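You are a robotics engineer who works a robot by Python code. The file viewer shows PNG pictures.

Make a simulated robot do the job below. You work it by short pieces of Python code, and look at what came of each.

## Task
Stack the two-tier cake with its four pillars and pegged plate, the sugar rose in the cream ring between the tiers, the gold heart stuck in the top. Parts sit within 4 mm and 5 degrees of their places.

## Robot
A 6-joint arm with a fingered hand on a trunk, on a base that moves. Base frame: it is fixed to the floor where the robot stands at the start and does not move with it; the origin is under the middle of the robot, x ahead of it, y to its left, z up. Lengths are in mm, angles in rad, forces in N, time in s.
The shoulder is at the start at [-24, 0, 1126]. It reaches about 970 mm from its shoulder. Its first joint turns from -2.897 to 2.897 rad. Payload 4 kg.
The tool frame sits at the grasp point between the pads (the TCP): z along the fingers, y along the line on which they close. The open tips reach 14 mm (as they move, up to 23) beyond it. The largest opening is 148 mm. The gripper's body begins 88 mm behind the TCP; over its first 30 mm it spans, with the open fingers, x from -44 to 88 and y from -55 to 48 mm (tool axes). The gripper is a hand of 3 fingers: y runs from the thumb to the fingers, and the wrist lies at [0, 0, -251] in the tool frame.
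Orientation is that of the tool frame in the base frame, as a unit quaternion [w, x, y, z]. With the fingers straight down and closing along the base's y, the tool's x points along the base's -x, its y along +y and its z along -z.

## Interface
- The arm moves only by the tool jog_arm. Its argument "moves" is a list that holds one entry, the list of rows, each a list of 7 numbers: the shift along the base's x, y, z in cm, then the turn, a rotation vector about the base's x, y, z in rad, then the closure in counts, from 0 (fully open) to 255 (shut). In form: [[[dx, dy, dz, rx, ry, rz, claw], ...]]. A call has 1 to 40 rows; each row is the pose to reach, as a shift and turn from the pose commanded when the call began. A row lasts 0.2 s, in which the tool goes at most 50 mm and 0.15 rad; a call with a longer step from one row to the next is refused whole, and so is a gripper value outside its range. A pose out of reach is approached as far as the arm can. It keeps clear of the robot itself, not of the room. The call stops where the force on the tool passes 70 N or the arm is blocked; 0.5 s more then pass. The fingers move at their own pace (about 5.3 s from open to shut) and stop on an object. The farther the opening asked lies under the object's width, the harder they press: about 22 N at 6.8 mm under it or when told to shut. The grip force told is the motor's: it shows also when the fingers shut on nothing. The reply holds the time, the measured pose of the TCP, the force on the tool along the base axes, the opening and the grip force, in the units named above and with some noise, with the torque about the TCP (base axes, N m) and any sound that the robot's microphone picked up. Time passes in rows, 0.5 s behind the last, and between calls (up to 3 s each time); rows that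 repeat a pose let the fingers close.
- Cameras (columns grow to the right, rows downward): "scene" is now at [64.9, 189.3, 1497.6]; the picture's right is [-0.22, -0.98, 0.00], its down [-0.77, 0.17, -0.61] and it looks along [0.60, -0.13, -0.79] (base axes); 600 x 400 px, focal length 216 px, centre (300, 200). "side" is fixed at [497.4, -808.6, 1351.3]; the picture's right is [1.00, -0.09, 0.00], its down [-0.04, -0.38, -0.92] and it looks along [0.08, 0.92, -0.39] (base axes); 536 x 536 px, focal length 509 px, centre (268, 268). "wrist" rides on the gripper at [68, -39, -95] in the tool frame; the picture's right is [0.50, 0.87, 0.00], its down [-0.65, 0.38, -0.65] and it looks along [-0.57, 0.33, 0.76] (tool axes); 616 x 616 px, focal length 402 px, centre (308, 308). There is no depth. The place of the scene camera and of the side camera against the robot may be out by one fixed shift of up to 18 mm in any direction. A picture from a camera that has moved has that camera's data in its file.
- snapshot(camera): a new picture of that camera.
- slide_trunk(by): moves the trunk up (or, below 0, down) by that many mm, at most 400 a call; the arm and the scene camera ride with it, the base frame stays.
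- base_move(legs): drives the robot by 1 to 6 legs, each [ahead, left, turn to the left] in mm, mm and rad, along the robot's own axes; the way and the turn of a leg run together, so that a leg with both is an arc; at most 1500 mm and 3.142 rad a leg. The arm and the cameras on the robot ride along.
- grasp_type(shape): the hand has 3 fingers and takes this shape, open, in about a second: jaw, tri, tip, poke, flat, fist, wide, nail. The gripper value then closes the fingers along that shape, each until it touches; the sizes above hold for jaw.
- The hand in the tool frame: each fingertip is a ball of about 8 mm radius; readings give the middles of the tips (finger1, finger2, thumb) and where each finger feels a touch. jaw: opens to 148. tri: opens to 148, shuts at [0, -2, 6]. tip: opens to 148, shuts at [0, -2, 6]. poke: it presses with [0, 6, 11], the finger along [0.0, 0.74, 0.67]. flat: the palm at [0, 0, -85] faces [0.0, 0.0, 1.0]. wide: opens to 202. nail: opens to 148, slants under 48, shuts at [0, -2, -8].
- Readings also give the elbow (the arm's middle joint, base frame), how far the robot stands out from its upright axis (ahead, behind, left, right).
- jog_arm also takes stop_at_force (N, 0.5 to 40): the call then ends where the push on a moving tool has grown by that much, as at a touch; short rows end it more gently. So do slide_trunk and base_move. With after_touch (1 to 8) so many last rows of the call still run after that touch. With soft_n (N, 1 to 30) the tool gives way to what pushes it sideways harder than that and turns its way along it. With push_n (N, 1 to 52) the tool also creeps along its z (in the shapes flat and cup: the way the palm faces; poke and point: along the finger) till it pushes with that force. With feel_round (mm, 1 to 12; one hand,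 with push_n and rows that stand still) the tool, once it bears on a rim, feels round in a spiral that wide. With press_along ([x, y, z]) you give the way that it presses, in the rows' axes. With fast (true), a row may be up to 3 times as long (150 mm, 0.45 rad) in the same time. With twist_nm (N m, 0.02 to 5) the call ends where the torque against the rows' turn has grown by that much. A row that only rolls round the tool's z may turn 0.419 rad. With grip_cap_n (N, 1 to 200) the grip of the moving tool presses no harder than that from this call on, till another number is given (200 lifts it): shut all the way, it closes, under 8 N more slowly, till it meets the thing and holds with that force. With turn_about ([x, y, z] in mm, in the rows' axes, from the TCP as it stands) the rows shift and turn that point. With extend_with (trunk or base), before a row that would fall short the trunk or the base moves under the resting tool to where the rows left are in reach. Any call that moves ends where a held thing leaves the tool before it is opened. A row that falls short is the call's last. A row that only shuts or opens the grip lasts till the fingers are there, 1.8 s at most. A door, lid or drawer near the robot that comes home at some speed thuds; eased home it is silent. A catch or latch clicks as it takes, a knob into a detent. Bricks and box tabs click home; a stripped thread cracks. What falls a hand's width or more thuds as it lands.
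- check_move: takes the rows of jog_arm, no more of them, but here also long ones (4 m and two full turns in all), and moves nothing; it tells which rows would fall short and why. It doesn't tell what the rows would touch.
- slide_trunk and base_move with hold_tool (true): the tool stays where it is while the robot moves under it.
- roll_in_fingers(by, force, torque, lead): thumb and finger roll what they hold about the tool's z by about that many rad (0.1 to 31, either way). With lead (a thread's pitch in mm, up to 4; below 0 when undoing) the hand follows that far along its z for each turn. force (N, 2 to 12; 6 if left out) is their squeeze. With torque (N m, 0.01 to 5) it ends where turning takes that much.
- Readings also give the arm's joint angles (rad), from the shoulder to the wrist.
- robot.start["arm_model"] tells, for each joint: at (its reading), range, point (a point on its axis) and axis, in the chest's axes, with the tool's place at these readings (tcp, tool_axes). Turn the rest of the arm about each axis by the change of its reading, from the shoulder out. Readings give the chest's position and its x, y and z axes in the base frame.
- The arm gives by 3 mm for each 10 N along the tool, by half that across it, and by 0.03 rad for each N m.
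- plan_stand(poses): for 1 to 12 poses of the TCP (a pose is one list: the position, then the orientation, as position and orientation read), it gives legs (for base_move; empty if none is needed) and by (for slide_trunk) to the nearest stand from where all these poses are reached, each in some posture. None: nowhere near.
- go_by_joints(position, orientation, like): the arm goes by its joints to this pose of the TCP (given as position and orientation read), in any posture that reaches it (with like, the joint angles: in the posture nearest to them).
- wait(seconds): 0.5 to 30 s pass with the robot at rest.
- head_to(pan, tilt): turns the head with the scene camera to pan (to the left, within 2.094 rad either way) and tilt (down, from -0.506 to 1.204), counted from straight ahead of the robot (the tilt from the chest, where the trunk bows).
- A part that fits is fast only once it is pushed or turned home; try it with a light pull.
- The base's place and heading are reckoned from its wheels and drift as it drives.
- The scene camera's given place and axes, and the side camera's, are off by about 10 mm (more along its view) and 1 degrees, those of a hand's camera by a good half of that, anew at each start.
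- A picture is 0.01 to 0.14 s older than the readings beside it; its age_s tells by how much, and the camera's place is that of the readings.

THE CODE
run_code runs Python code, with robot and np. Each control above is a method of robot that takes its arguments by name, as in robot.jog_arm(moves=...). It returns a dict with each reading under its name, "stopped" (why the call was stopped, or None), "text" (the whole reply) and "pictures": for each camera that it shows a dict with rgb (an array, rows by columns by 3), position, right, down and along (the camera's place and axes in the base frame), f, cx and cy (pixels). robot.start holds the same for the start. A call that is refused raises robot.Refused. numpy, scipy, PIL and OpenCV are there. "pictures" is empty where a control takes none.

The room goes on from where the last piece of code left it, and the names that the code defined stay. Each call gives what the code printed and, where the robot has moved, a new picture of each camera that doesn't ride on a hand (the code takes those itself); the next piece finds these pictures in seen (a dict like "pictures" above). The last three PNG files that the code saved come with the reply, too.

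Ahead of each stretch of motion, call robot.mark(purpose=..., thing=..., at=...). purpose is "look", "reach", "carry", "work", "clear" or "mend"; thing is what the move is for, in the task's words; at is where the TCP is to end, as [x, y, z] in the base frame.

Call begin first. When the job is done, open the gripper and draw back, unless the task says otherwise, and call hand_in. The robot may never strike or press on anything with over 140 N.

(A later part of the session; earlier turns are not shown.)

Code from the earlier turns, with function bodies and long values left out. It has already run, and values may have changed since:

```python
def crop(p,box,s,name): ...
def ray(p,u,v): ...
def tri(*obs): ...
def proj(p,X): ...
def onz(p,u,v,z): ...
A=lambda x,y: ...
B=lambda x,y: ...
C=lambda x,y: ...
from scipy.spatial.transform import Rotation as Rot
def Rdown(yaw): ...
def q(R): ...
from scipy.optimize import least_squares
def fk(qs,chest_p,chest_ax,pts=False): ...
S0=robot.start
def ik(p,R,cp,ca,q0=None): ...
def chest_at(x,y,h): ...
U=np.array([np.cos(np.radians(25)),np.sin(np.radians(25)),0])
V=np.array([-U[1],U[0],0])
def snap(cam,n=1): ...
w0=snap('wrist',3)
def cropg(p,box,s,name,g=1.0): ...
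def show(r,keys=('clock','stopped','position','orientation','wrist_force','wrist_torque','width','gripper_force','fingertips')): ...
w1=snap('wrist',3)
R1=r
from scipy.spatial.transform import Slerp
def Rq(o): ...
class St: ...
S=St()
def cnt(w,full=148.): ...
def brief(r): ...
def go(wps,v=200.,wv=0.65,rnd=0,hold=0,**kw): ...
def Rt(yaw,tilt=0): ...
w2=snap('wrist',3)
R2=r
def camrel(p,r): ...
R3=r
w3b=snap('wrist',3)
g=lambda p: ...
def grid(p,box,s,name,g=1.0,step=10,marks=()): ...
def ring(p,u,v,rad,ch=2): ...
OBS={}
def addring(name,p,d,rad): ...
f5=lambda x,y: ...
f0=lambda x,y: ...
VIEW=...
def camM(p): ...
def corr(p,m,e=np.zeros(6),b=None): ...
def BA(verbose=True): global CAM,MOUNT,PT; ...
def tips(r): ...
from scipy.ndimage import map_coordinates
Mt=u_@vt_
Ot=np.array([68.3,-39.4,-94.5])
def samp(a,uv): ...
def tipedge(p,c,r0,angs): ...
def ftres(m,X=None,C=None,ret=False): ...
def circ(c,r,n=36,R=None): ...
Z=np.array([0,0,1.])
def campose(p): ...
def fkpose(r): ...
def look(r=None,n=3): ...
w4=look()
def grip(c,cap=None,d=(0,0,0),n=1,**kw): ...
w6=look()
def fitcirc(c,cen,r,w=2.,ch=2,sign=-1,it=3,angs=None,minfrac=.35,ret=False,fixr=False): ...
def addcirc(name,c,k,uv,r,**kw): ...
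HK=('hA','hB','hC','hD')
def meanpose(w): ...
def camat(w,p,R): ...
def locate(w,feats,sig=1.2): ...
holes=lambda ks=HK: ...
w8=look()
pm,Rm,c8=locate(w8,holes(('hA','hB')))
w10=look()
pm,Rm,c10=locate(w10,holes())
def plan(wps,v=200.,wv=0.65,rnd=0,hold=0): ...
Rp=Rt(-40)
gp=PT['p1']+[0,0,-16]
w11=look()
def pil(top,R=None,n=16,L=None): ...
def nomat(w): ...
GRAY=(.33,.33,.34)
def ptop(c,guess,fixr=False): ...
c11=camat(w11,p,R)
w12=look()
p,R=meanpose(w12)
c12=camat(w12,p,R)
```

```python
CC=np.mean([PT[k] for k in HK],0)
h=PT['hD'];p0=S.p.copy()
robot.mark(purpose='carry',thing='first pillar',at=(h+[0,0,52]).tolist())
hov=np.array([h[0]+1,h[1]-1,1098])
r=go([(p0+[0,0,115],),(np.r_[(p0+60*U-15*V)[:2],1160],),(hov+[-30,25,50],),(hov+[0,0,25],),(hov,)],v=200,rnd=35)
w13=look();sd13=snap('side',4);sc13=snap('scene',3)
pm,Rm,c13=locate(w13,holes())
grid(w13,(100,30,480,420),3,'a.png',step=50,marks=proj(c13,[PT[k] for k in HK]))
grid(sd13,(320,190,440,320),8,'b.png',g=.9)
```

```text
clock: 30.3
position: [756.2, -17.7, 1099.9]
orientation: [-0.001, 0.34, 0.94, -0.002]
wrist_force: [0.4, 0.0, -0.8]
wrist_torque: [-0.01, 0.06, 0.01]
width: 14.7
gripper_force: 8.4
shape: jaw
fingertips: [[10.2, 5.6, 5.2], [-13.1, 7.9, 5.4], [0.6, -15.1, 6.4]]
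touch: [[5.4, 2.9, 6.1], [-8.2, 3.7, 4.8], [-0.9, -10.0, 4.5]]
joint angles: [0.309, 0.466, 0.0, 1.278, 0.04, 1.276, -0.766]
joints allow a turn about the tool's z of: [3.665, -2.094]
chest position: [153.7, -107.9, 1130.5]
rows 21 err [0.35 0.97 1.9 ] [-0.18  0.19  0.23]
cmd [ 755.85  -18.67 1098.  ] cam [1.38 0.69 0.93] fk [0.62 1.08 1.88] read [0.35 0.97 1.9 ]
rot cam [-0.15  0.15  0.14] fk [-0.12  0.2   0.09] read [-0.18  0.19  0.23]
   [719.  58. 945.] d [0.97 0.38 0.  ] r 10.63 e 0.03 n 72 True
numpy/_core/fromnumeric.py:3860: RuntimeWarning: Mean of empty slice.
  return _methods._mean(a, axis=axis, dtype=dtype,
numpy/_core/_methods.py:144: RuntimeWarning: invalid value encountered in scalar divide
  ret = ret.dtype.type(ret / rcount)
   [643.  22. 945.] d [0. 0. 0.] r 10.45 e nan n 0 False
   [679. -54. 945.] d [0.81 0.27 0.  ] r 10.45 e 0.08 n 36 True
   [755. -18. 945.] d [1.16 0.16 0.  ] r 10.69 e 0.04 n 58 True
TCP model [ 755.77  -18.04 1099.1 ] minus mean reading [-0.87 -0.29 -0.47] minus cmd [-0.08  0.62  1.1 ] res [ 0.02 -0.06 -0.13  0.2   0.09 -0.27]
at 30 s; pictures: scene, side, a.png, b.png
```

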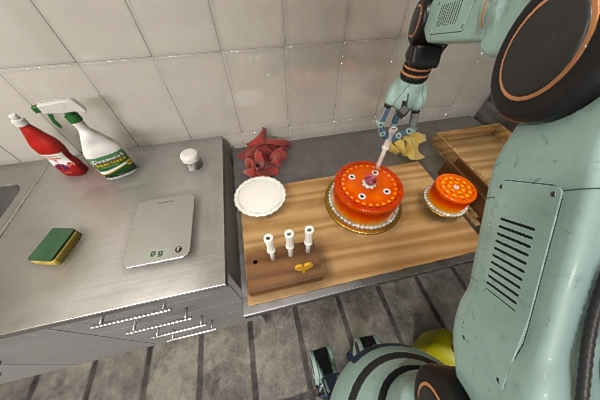

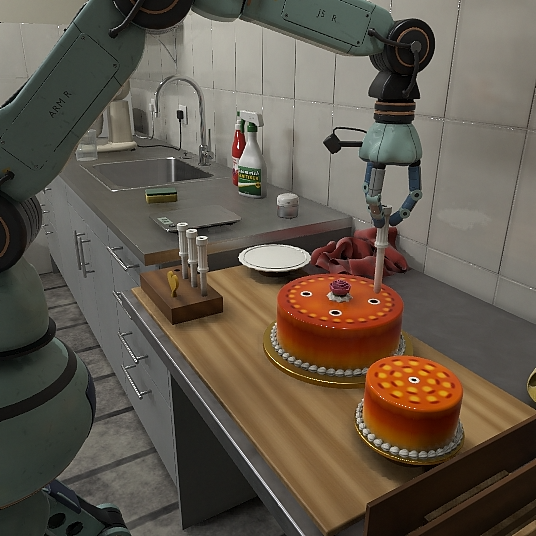

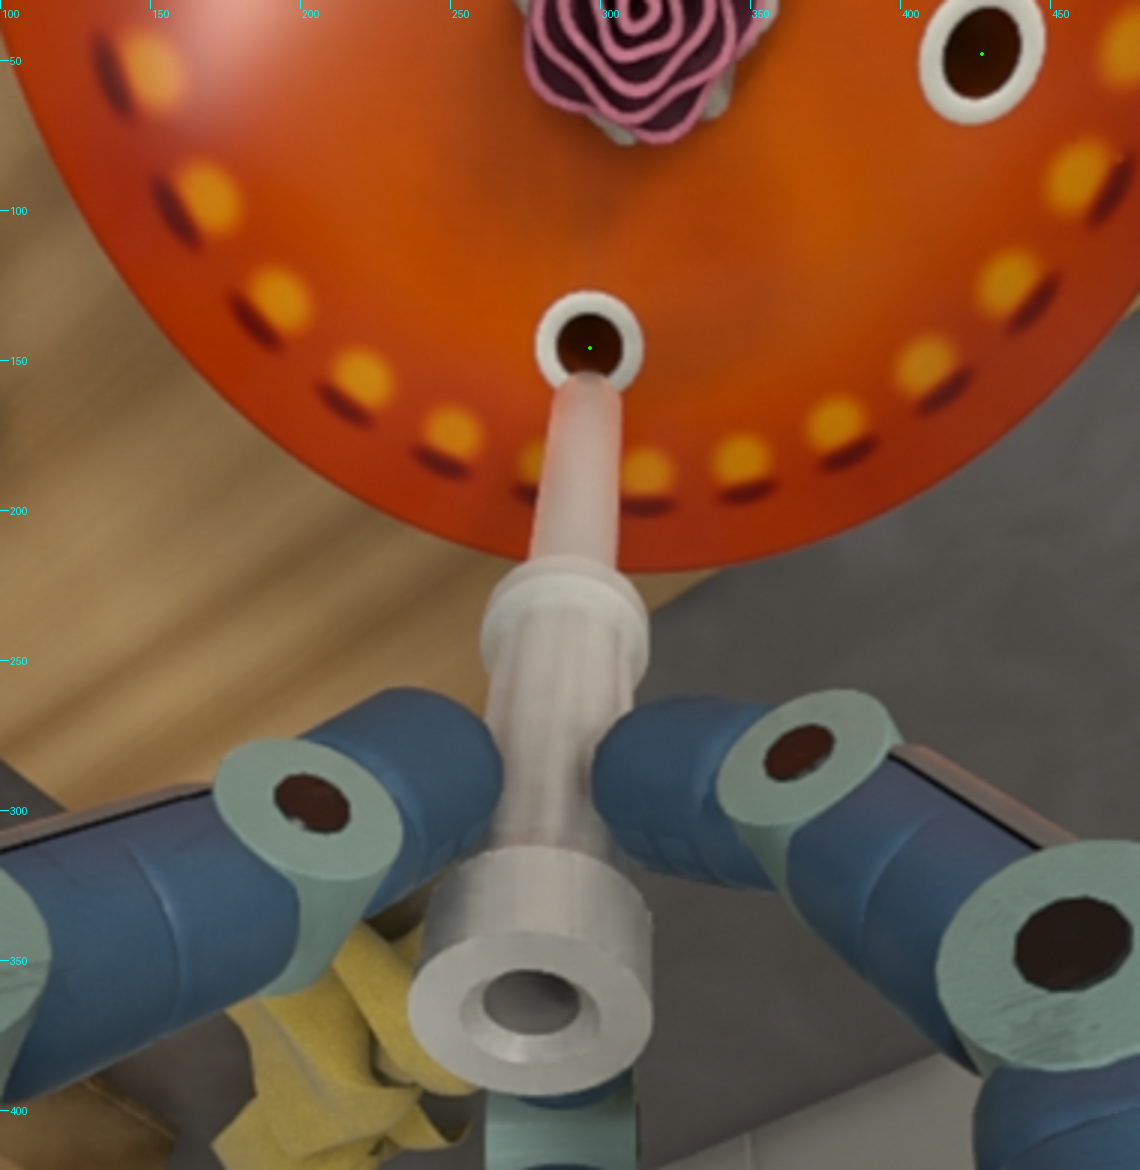

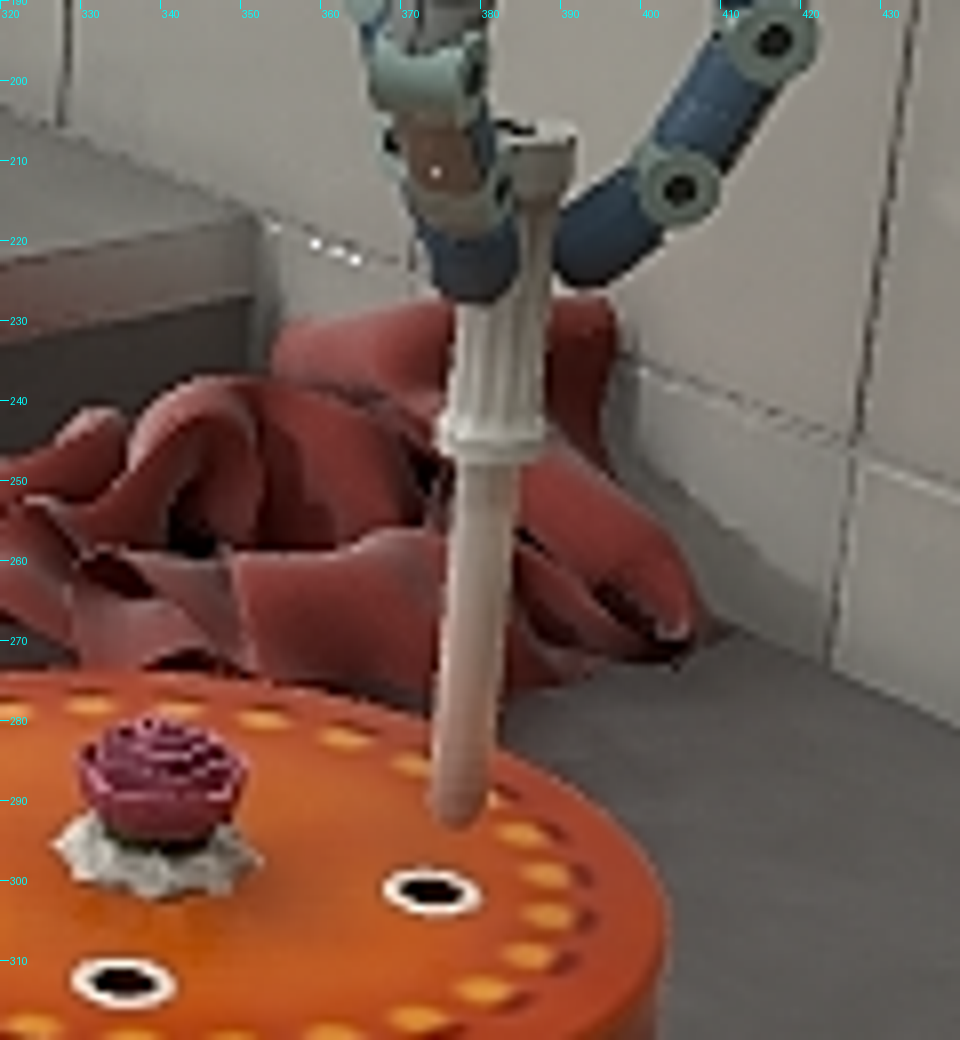

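```python
import warnings;warnings.filterwarnings('ignore')
def edge1(c,uv,nrm,w):
    t=np.arange(-w,w+.01,.1);L=uv[:,None]+nrm[:,None]*t[None,:,None]
    col=np.stack([map_coordinates(c['f32'][...,k],[L[...,1]-.5,L[...,0]-.5],order=3,mode='nearest') for k in range(3)],-1)
    gr=np.linalg.norm(np.gradient(col,axis=1),axis=2);mx=gr.max(1);wt=np.clip(gr-.7*mx[:,None],0,None)+1e-12
    return uv+nrm*((wt*t).sum(1)/wt.sum(1))[:,None],mx*10
def rays(c,E):
    d=c['along']+np.outer((E[:,0]-c['cx'])/c['f'],c['right'])+np.outer((E[:,1]-c['cy'])/c['f'],c['down']);return d/np.linalg.norm(d,axis=1)[:,None]
def axv(x): a=np.array([x[3],x[4],1.]);return a/np.linalg.norm(a)
def Rax(a): return Rot.from_rotvec(np.cross(Z,a))
def fitpillar(cw,cs,top,sl=(0,0),hs=(85,135),hs_s=(76,138)):
    x=np.r_[ptop(cw,top)[0],sl,6.1,6.1]
    for it,(ww,ws) in enumerate(((7,3),(4,2),(2,1.5),(1.5,1.2))):
        a=axv(x);data=[]
        for c,w,hh,j in((cw,ww,hs,5),(cs,ws,hs_s,6)):
            if c is None: continue
            H=np.linspace(*hh,20);A=x[:3]-np.outer(H,a);n=np.cross(a,A[0]-c['position']);n/=np.linalg.norm(n)
            for sg in(-1,1):
                uv=proj(c,A+sg*6.1*n);nr=uv-proj(c,A);nr/=np.linalg.norm(nr,axis=1)[:,None]
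                E,m=edge1(c,uv,nr,w);data.append((c,E[m>4],sg,j))
        uv=proj(cw,circ(x[:3],11,48,Rax(a)));nr=uv-proj(cw,x[:3]);nr/=np.linalg.norm(nr,axis=1)[:,None];ET,m=edge1(cw,uv,nr,ww)
        def f(x):
            a=axv(x);r=[]
            for c,E,sg,j in data:
                n=np.cross(a,rays(c,E));n/=np.linalg.norm(n,axis=1)[:,None];r.append((n@(c['position']-x[:3])-sg*x[j])/(.15 if j==5 else .4))
            d=rays(cw,ET);X=cw['position']+d*((x[:3]-cw['position'])@a/(d@a))[:,None]
            r.append((np.linalg.norm(X-x[:3],axis=1)-11.03)/.15);r.append([(x[2]-top[2])/.15,(x[5]-6.1)/.1,(x[6]-6.1)/.1]);return np.concatenate(r)
        s=least_squares(f,x,loss='cauchy',x_scale=[1,1,1,.01,.01,1,1]);x=s.x
    print('top',x[:3],'tilt deg',np.degrees(x[3:5]),'r',x[5:],'med res',np.median(np.abs(s.fun)))
    return x[:3],axv(x)
def sidecam(p):
    c=dict(CAM['sd']);c['f32']=p['f32'];c['rgb']=p['rgb'];return c
print('side residual at hD',proj(CAM['sd'],PT['hD'])-OBS['sd']['hD'])
top,a=fitpillar(c13,sidecam(sd13),pm+[2.5,-2.3,16.3],(0,-.02))
for L in(148,150,152,154): print(L,top-a*L-PT['hD'],proj(CAM['sd'],top-a*L))
X=np.vstack([pil(top,Rax(a),L=145),circ(top-a*152,3,10)])
grid(w13,(200,100,380,420),3,'a.png',step=50,marks=proj(c13,X))
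grid(sd13,(350,190,420,320),8,'b.png',g=.9,marks=proj(CAM['sd'],X))
```

```text
side residual at hD [-0.1  -0.09]
top [ 757.33  -20.35 1115.87] tilt deg [-0.52 -0.69] r [6.43 6.52] med res 0.37779075910839843
148 [ 3.83 -0.89 23.05] [377.34 289.5 ]
150 [ 3.85 -0.87 21.05] [377.24 290.55]
152 [ 3.87 -0.85 19.05] [377.15 291.6 ]
154 [ 3.89 -0.82 17.05] [377.05 292.65]
at 30 s; pictures: a.png, b.png
```

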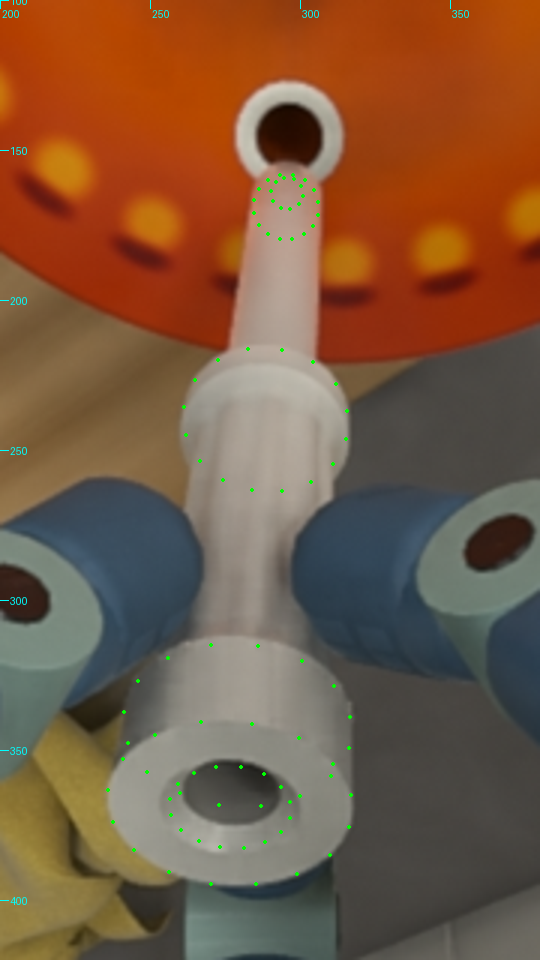

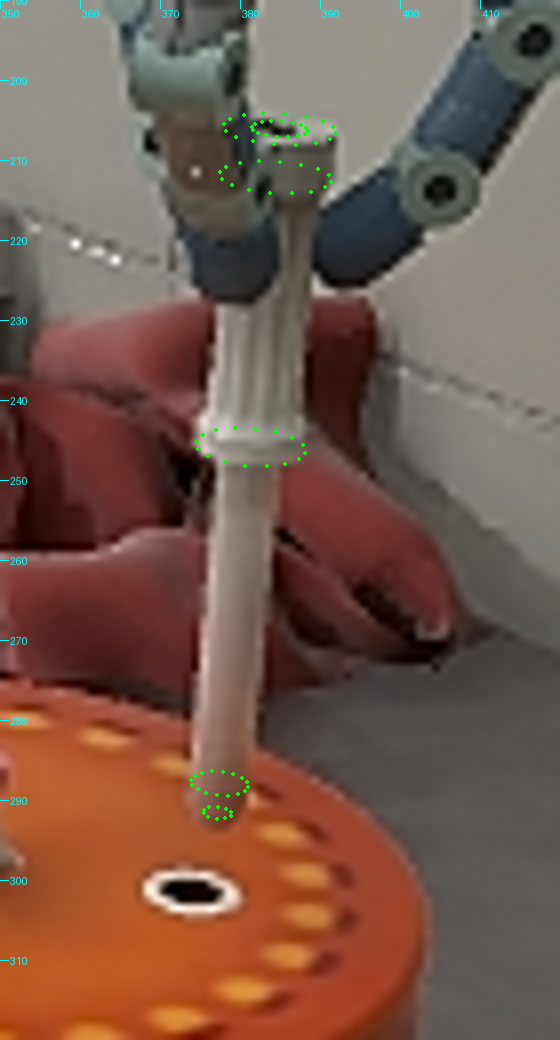

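```python
def aligned(top,a,pm,h):
    dR=Rot.from_rotvec(np.cross(a,Z));rel=dR.apply(top-pm)
    return h+[0,0,68]-rel+(S.p-pm),dR*S.R   # commanded TCP with the collar on the cake
a=axv([0,0,0,np.radians(-.38),np.radians(-.7)])
seat,Rn=aligned(top,a,pm,PT['hD']);print(seat)
r=go([(seat+[0,0,93],Rn),(seat+[0,0,65],)],v=25,stop_at_force=4)
w14=look();sd14=snap('side',4)
pm2,Rm2,c14=locate(w14,holes(('hA','hC','hD')))
top2,a2=fitpillar(c14,sidecam(sd14),pm2+(top-pm),hs=(85,120),hs_s=(76,125))
print(top2-a2*(top2[2]-945)-PT['hD'])
grid(w14,(100,30,480,420),3,'a.png',step=50)
```

```text
[753.26 -16.18 994.95]
clock: 32.6
position: [752.7, -15.9, 1062.1]
orientation: [-0.001, 0.342, 0.94, -0.006]
wrist_force: [-0.1, -0.1, -0.4]
wrist_torque: [-0.01, 0.03, 0.05]
width: 14.7
gripper_force: 8.1
shape: jaw
fingertips: [[10.2, 5.6, 5.2], [-13.1, 7.9, 5.4], [0.6, -15.1, 6.4]]
touch: [[5.9, 2.8, 5.3], [-7.4, 3.4, 4.9], [0.0, -9.9, 5.4]]
joint angles: [0.297, 0.489, 0.0, 1.347, 0.03, 1.189, -0.754]
joints allow a turn about the tool's z of: [3.665, -2.269]
chest position: [153.6, -107.8, 1130.5]
rows 9 err [-0.56  0.28  2.15] [ 0.09 -0.04  0.01]
cmd [ 753.26  -16.18 1059.95] cam [0.54 0.46 1.7 ] fk [0.53 1.3  3.05] read [-0.56  0.28  2.15]
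rot cam [-0.    0.16  0.19] fk [0.03 0.07 0.1 ] read [ 0.09 -0.04  0.01]
   [719.  58. 945.] d [0.99 0.59 0.  ] r 10.60 e 0.03 n 72 True
   [679. -54. 945.] d [0.72 0.43 0.  ] r 10.47 e 0.03 n 48 True
   [755. -18. 945.] d [1.05 0.37 0.  ] r 10.65 e 0.04 n 58 True
TCP model [ 752.63  -15.98 1061.79] minus mean reading [-0.8  -0.48 -0.46] minus cmd [-0.63  0.2   1.84] res [ 0.02 -0.25 -0.12  0.3   0.07 -0.16]
top [ 754.19  -18.14 1078.62] tilt deg [-0.36 -0.19] r [6.44 6.33] med res 0.36604240732124316
[ 0.17 -0.03  0.16]
at 33 s; pictures: scene, side, a.png
```

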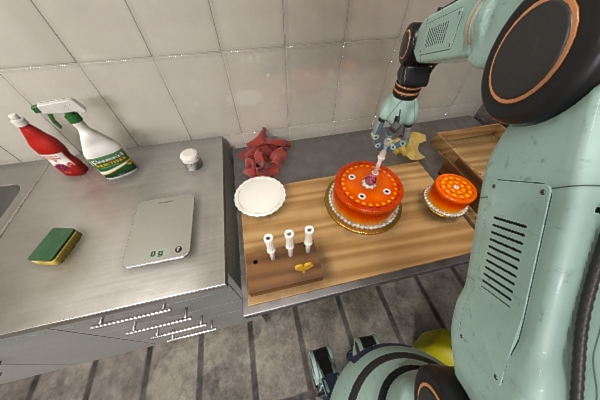

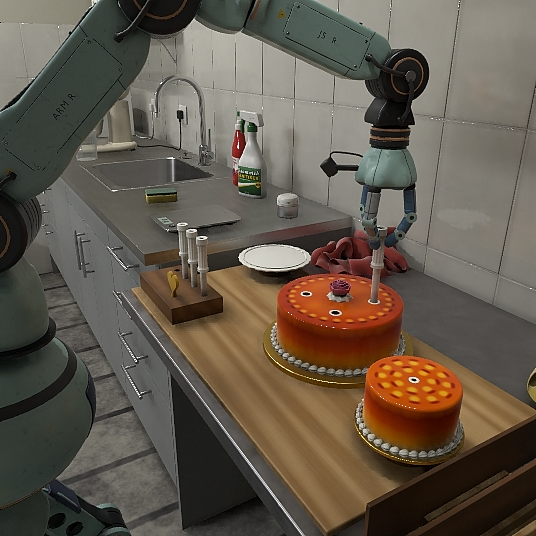

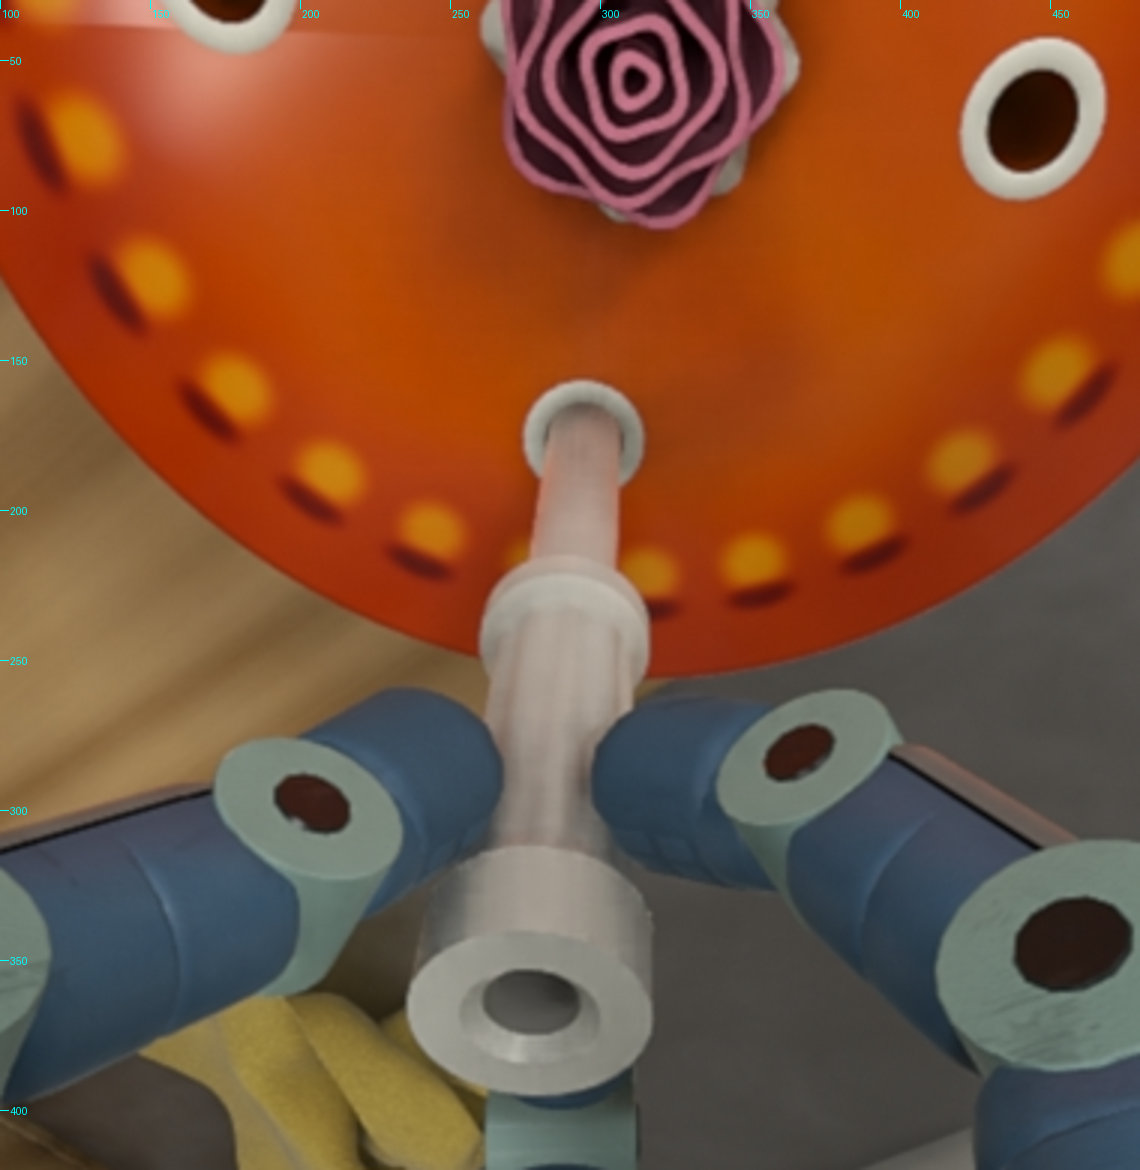

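```python
robot.mark(purpose='work',thing='first pillar',at=seat.tolist())
r=go([(seat+[0.4,0.2,-5],)],v=30,stop_at_force=5)
w15=look();sd15=snap('side',4)
pm3,Rm3,c15=locate(w15,holes(('hA','hC')))
print('top above cake (if no slip)',pm3[2]+16.8-PT['hD'][2]);print(ptop(c15,pm3+(top-pm)))
grid(w15,(100,30,480,420),3,'a.png',step=50,marks=proj(c15,pil(PT['hD']+[0,0,68],L=68)))
grid(sd15,(320,220,440,320),9,'b.png',g=.9,marks=proj(CAM['sd'],pil(PT['hD']+[0,0,68],L=68)))
```

```text
clock: 36.1
position: [753.5, -15.6, 998.9]
orientation: [-0.001, 0.342, 0.94, -0.006]
wrist_force: [-0.2, -0.1, 1.4]
wrist_torque: [-0.01, -0.03, 0.02]
width: 15.3
gripper_force: 10.3
shape: jaw
fingertips: [[10.2, 5.6, 5.2], [-13.1, 7.9, 5.4], [-0.2, -14.6, 4.8]]
touch: [[5.8, 3.2, 6.0], [-8.1, 3.6, 5.6], [0.2, -10.1, 4.6]]
joint angles: [0.293, 0.559, 0.0, 1.424, 0.031, 1.044, -0.756]
joints allow a turn about the tool's z of: [3.665, -2.269]
chest position: [153.5, -107.9, 1130.5]
stopped in row 13: the force on the tool changed by as much as was asked; the commanded pose now lies on the row's line, as far along as the tool got
STOPPED stopped in row 13: the force on the tool changed by as much as was asked; the commanded pose now lies on the row's line, as far along as the tool got
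rows 13 err [-0.16  0.38  8.95] [ 0.09 -0.04  0.01]
cmd [753.5 -15.6 998.9] cam [-0.04 -1.55 -1.77] fk [ 1.23  0.32 -1.73] read [0. 0. 0.]
rot cam [-0.02  0.11  0.05] fk [-0.02  0.17  0.19] read [ 0.09 -0.04  0.01]
   [719.  58. 945.] d [0.36 0.39 0.  ] r 10.57 e 0.02 n 72 True
   [679. -54. 945.] d [ 0.11 -0.05  0.  ] r 10.54 e 0.03 n 48 True
TCP model [753.77 -16.18 997.16] minus mean reading [-0.13 -0.17 -0.57] minus cmd [ 0.27 -0.58 -1.74] res [-0.01 -0.19 -0.    0.15]
top above cake (if no slip) 69.1225468189723
(array([ 756.28,  -18.19, 1013.94]), np.float64(11.092728150045696), 0.06142934948975487, 65)
at 36 s; pictures: scene, side, a.png, b.png
```

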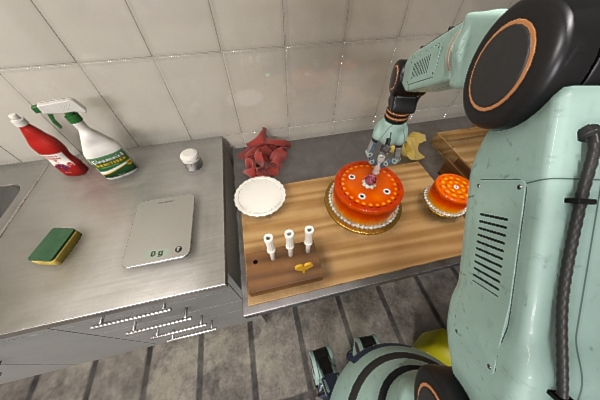

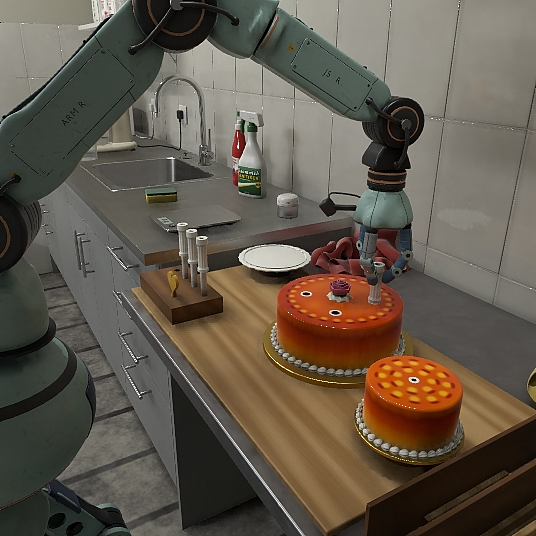

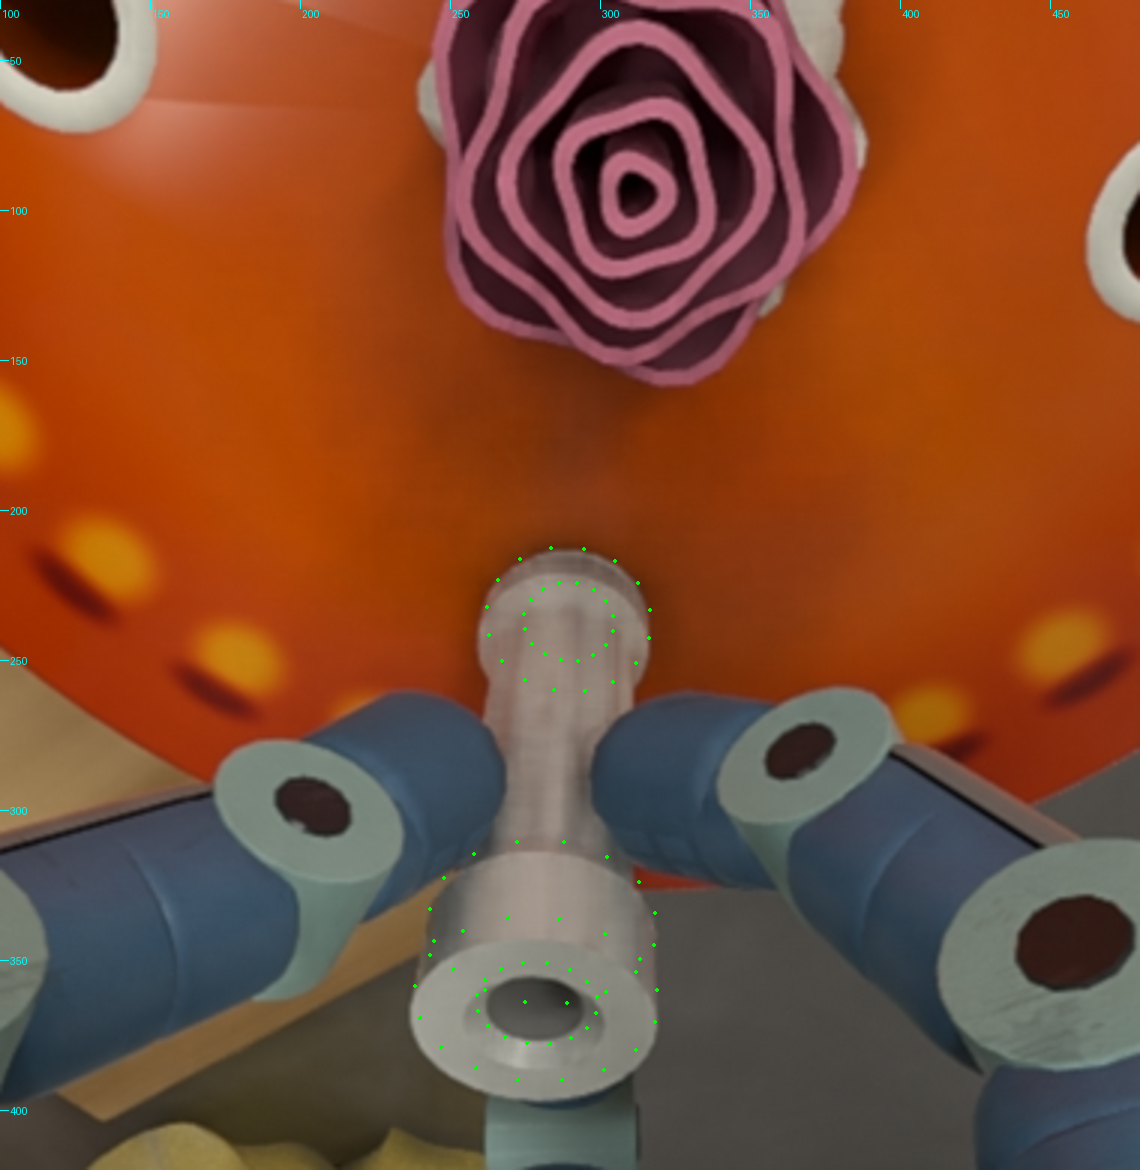

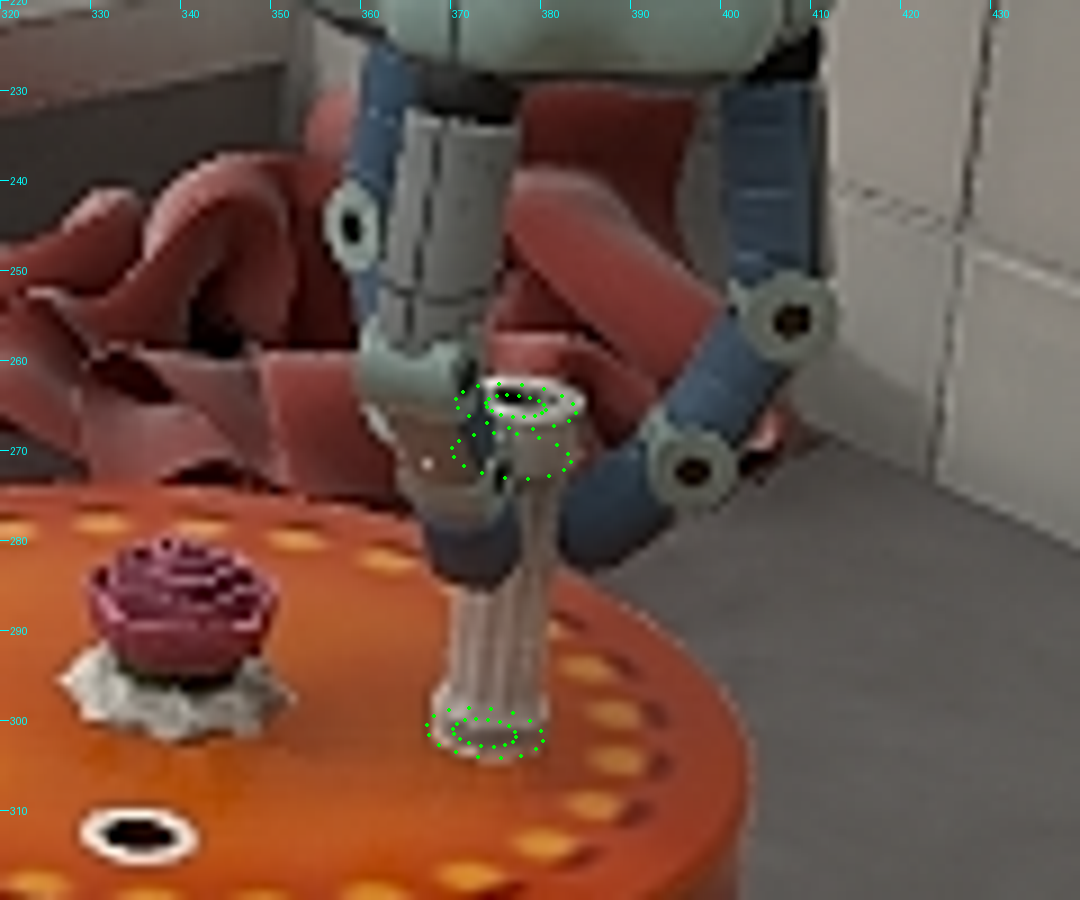

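```python
S.p=np.array([seat[0]+.4,seat[1]+.2,996.])
def fetch(k,name,prev):
    robot.mark(purpose='clear',thing=prev,at=(S.p+[0,0,55]).tolist())
    grip(cnt(38))
    gp=PT[k]+[-0.8,3.0,-17.3]
    robot.mark(purpose='reach',thing=name,at=gp.tolist())
    go([(S.p+[0,0,75],None,cnt(38)),(gp+[0,0,78],Rp),(gp,)],v=220,rnd=30)
    w=look();p,R=meanpose(w);c=camat(w,p,R)
    x,rr,e,n=ptop(c,PT[k]);print('top rel TCP',x-p,'vs model',x-PT[k],rr,e)
    grid(w,(0,0,616,616),2,'a.png',marks=proj(c,pil(PT[k])),step=50)
    return w,x-p
w16,rel=fetch('p2','second pillar','first pillar')
```

```text
clock: 37.1
position: [753.4, -15.6, 998.8]
orientation: [-0.001, 0.342, 0.94, -0.006]
wrist_force: [0.2, 0.1, 0.2]
mean force: [-0.23, -0.18, 1.09]
wrist_torque: [0.0, -0.01, 0.0]
width: 39.5
gripper_force: 0.1
shape: jaw
fingertips: [[22.7, 14.0, 5.3], [-22.8, 13.9, 6.4], [0.3, -28.4, 6.1]]
joint angles: [0.293, 0.557, 0.0, 1.424, 0.031, 1.044, -0.754]
joints allow a turn about the tool's z of: [3.665, -2.269]
chest position: [153.6, -107.8, 1130.5]
clock: 40.8
position: [413.1, 246.7, 992.6]
orientation: [0.001, 0.341, 0.94, 0.0]
wrist_force: [-0.4, 0.7, 0.0]
wrist_torque: [0.02, -0.03, -0.05]
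width: 39.2
gripper_force: 0.1
shape: jaw
fingertips: [[22.7, 14.0, 5.3], [-22.8, 13.9, 6.4], [0.2, -27.6, 5.4]]
joint angles: [-0.574, 0.201, 0.0, 2.08, -0.106, 0.752, 0.201]
joints allow a turn about the tool's z of: [2.793, -3.142]
chest position: [153.6, -107.9, 1130.5]
rows 17 err [-0.51 -0.69  0.91] [-0.04 -0.11  0.12]
cmd [413.61 247.39 991.69] cam [-0.7   0.94 -0.22] fk [-0.47  0.4   1.62] read [-0.51 -0.69  0.91]
rot cam [0.02 0.02 0.02] fk [-0.   -0.07  0.03] read [-0.04 -0.11  0.12]
top rel TCP [ 0.97 -1.85 16.53] vs model [-0.4   1.36  0.  ] 10.968387115812844 0.05380122053626657
at 41 s; pictures: scene, side, a.png
```

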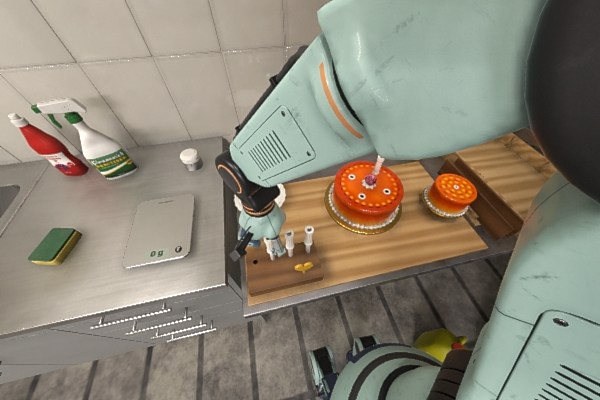

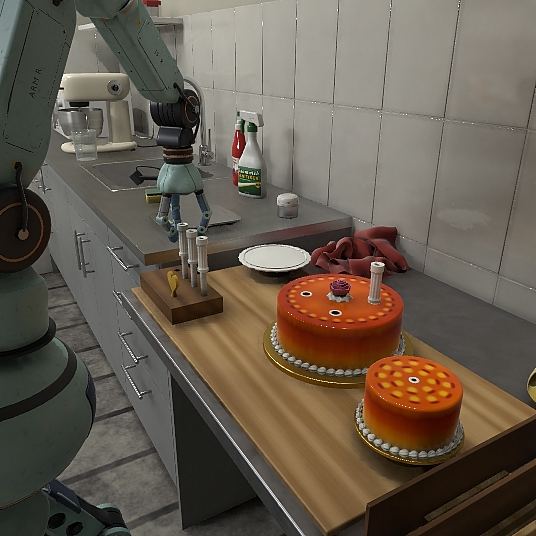

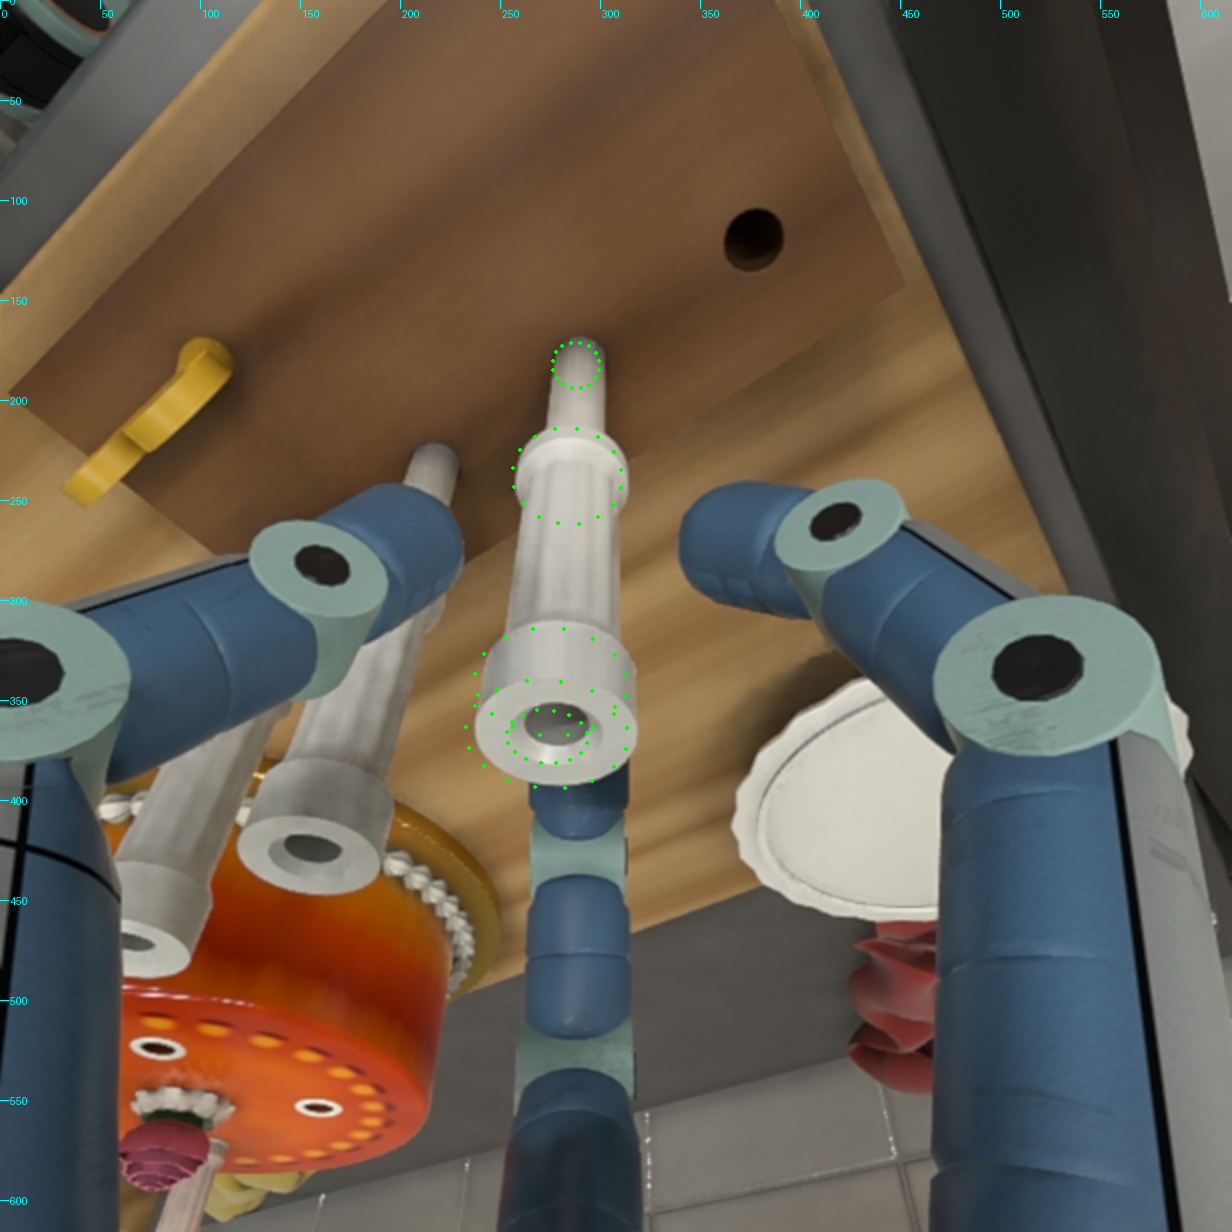

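```python
def carry(k,hk,name,free):
    grip(255,12)
    p,R=(np.array(S.last['position']),None);h=PT[hk];p0=S.p.copy()
    assert 12<S.last['width']<19
    robot.mark(purpose='carry',thing=name,at=(h+[0,0,52]).tolist())
    hov=np.array([h[0]-1.3,h[1]+1.2,1093])
    go([(p0+[0,0,115],),(np.r_[(p0+60*U-15*V)[:2],1160],),(hov+[-30,25,50],),(hov+[0,0,25],),(hov,)],v=210,rnd=35)
    w=look();s_=snap('side',4)
    pm,Rm,c=locate(w,holes(free))
    top,a=fitpillar(c,sidecam(s_),pm+[1.3,-2,16.6]);print('tip - hole',top-a*154-h)
    X=np.vstack([pil(top,Rax(a),L=145),circ(top-a*154,4,10),[h]])
    grid(w,(150,80,430,420),3,'a.png',step=50,marks=proj(c,X))
    u=int(proj(CAM['sd'],h)[0]);grid(s_,(u-45,180,u+45,325),7,'b.png',g=.9,marks=proj(CAM['sd'],X))
    return w,s_,c,pm,top,a
w17,sd17,c17,pm,top,a=carry('p2','hA','second pillar',('hA','hB','hC'))
```

```text
clock: 42.5
position: [413.3, 246.7, 992.5]
orientation: [0.0, 0.341, 0.94, -0.001]
wrist_force: [0.5, -0.3, -0.6]
mean force: [-0.03, 0.08, 0.0]
wrist_torque: [0.0, 0.0, 0.0]
width: 15.1
gripper_force: 11.8
shape: jaw
fingertips: [[10.7, 6.7, 5.7], [-11.2, 7.7, 4.8], [-0.9, -16.6, 5.3]]
touch: [[6.1, 3.4, 6.2], [-8.5, 3.9, 4.8], [-1.1, -9.8, 4.7]]
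joint angles: [-0.572, 0.201, 0.0, 2.08, -0.106, 0.752, 0.201]
joints allow a turn about the tool's z of: [2.793, -3.142]
chest position: [153.6, -107.8, 1130.5]
clock: 46.2
position: [716.9, 58.9, 1094.6]
orientation: [-0.001, 0.341, 0.94, -0.001]
wrist_force: [-0.7, -0.8, -0.3]
wrist_torque: [-0.02, 0.01, 0.0]
width: 14.8
gripper_force: 11.4
shape: jaw
fingertips: [[10.7, 6.7, 5.7], [-11.2, 7.7, 4.8], [-0.9, -16.6, 5.3]]
touch: [[6.8, 3.5, 5.8], [-8.5, 3.9, 5.3], [-1.1, -10.6, 4.1]]
joint angles: [0.154, 0.4, 0.0, 1.396, 0.021, 1.215, -0.606]
joints allow a turn about the tool's z of: [3.491, -2.269]
chest position: [153.7, -107.8, 1130.5]
rows 17 err [-0.36 -0.13  1.6 ] [-0.07  0.15  0.12]
cmd [ 717.26   59.03 1093.  ] cam [-1.06 -0.01  1.05] fk [1.01 0.89 1.95] read [-0.36 -0.13  1.6 ]
rot cam [-0.03 -0.03 -0.  ] fk [-0.02 -0.03 -0.01] read [-0.07  0.15  0.12]
   [719.  58. 945.] d [-0.03  0.03  0.  ] r 10.65 e 0.04 n 56 True
   [643.  22. 945.] d [-0.04  0.04  0.  ] r 10.45 e 0.03 n 32 True
   [679. -54. 945.] d [ 0.   -0.12  0.  ] r 10.67 e 0.05 n 72 True
TCP model [ 717.16   59.24 1094.38] minus mean reading [ 0.05 -0.04 -0.16] minus cmd [-0.09  0.21  1.38] res [ 0.01  0.06 -0.09  0.01  0.09 -0.07]
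top [ 718.75   56.83 1111.14] tilt deg [0.15 0.13] r [6.43 6.5 ] med res 0.38048028249304977
tip - hole [-0.22 -1.34 12.32]
at 46 s; pictures: scene, side, a.png, b.png
```

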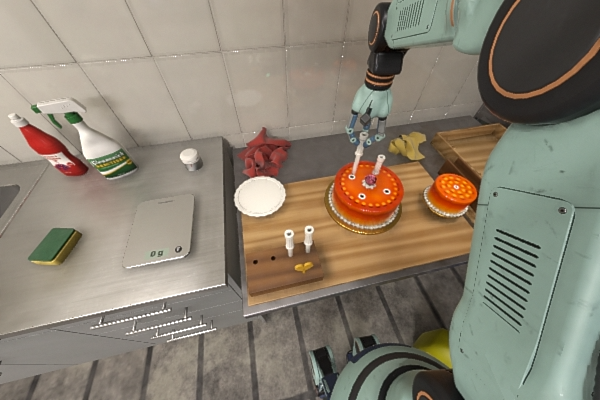

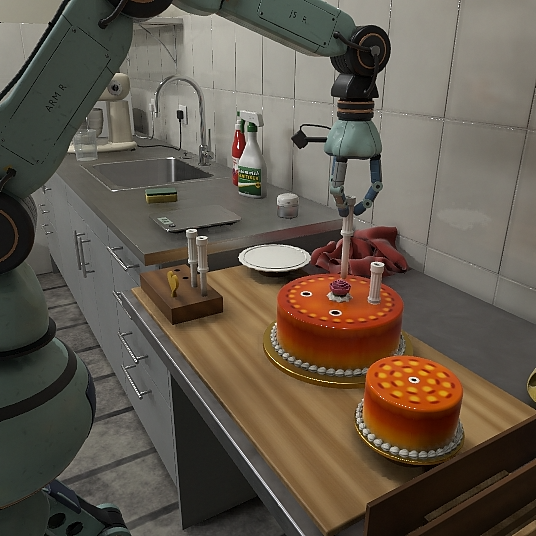

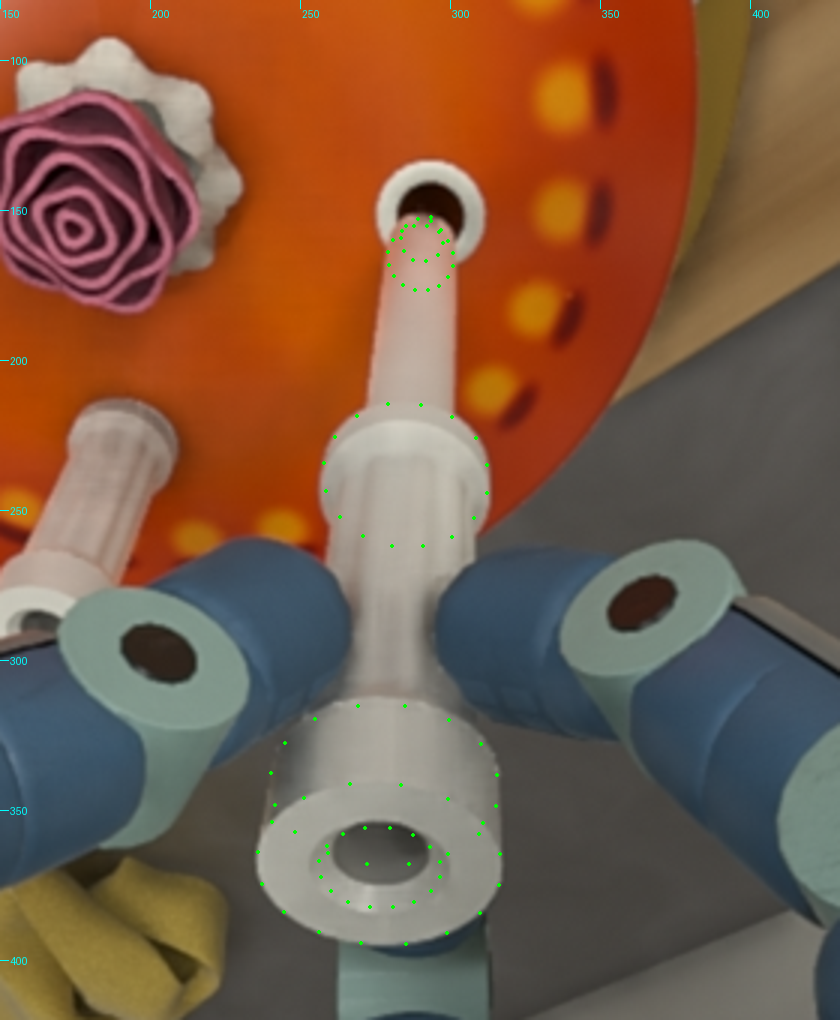

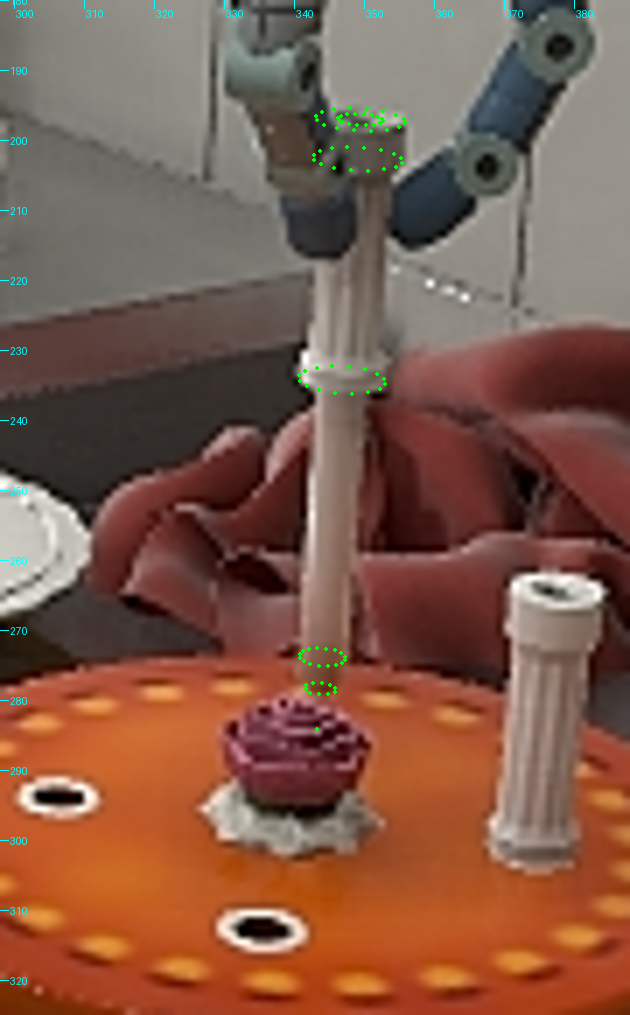

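```python
def insert(hk,top,a,pm,free):
    seat,Rn=aligned(top,a,pm,PT[hk])
    r=go([(seat+[0,0,91],Rn),(seat+[0,0,-3],)],v=26,stop_at_force=5)
    w=look();s_=snap('side',3)
    pm3,Rm3,c=locate(w,holes(free))
    hh=pm3[2]+(top-pm)[2]-PT[hk][2];print('top above cake',hh,ptop(c,PT[hk]+[0,0,69.3])[0]-PT[hk])
    if r['stopped']: S.p=np.array([seat[0],seat[1],pm3[2]-1.2])
    grid(w,(0,0,616,616),1,'w.png',step=50,marks=proj(c,pil(PT[hk]+[0,0,69],L=69)))
    return hh,w
hh,w18=insert('hA',top,a,pm,('hB','hC'))
```

```text
clock: 51.0
position: [716.0, 59.3, 997.6]
orientation: [0.001, 0.341, 0.94, 0.0]
wrist_force: [1.5, -0.2, 1.9]
wrist_torque: [0.0, 0.02, 0.0]
width: 15.1
gripper_force: 11.9
shape: jaw
fingertips: [[10.7, 6.7, 5.7], [-12.7, 7.0, 5.4], [-0.9, -16.6, 5.3]]
touch: [[6.5, 1.1, 6.6], [-7.7, 2.9, 5.4], [-1.2, -11.0, 5.0]]
joint angles: [0.148, 0.492, 0.0, 1.532, 0.023, 0.983, -0.606]
joints allow a turn about the tool's z of: [3.491, -2.269]
chest position: [153.6, -107.8, 1130.5]
stopped in row 21: the force on the tool changed by as much as was asked; the commanded pose now lies on the row's line, as far along as the tool got
STOPPED stopped in row 21: the force on the tool changed by as much as was asked; the commanded pose now lies on the row's line, as far along as the tool got
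rows 21 err [-1.11 -0.77  5.92] [-0.17  0.05  0.12]
cmd [716.   59.3 997.6] cam [ 0.69  1.09 -1.95] fk [1.89 1.95 1.64] read [0. 0. 0.]
rot cam [-0.1   0.19 -0.02] fk [-0.08 -0.1   0.03] read [-0.17  0.05  0.12]
   [643.  22. 945.] d [0.64 0.65 0.  ] r 10.47 e 0.03 n 51 True
   [679. -54. 945.] d [0. 0. 0.] r 10.45 e nan n 0 False
TCP model [716.22  59.76 997.7 ] minus mean reading [-0.64 -0.56  0.2 ] minus cmd [0.22 0.46 0.1 ] res [-0.03 -0.01]
top above cake 69.64624359752122 [-0.61 -0.95 69.3 ]
at 51 s; pictures: scene, side, w.png
```

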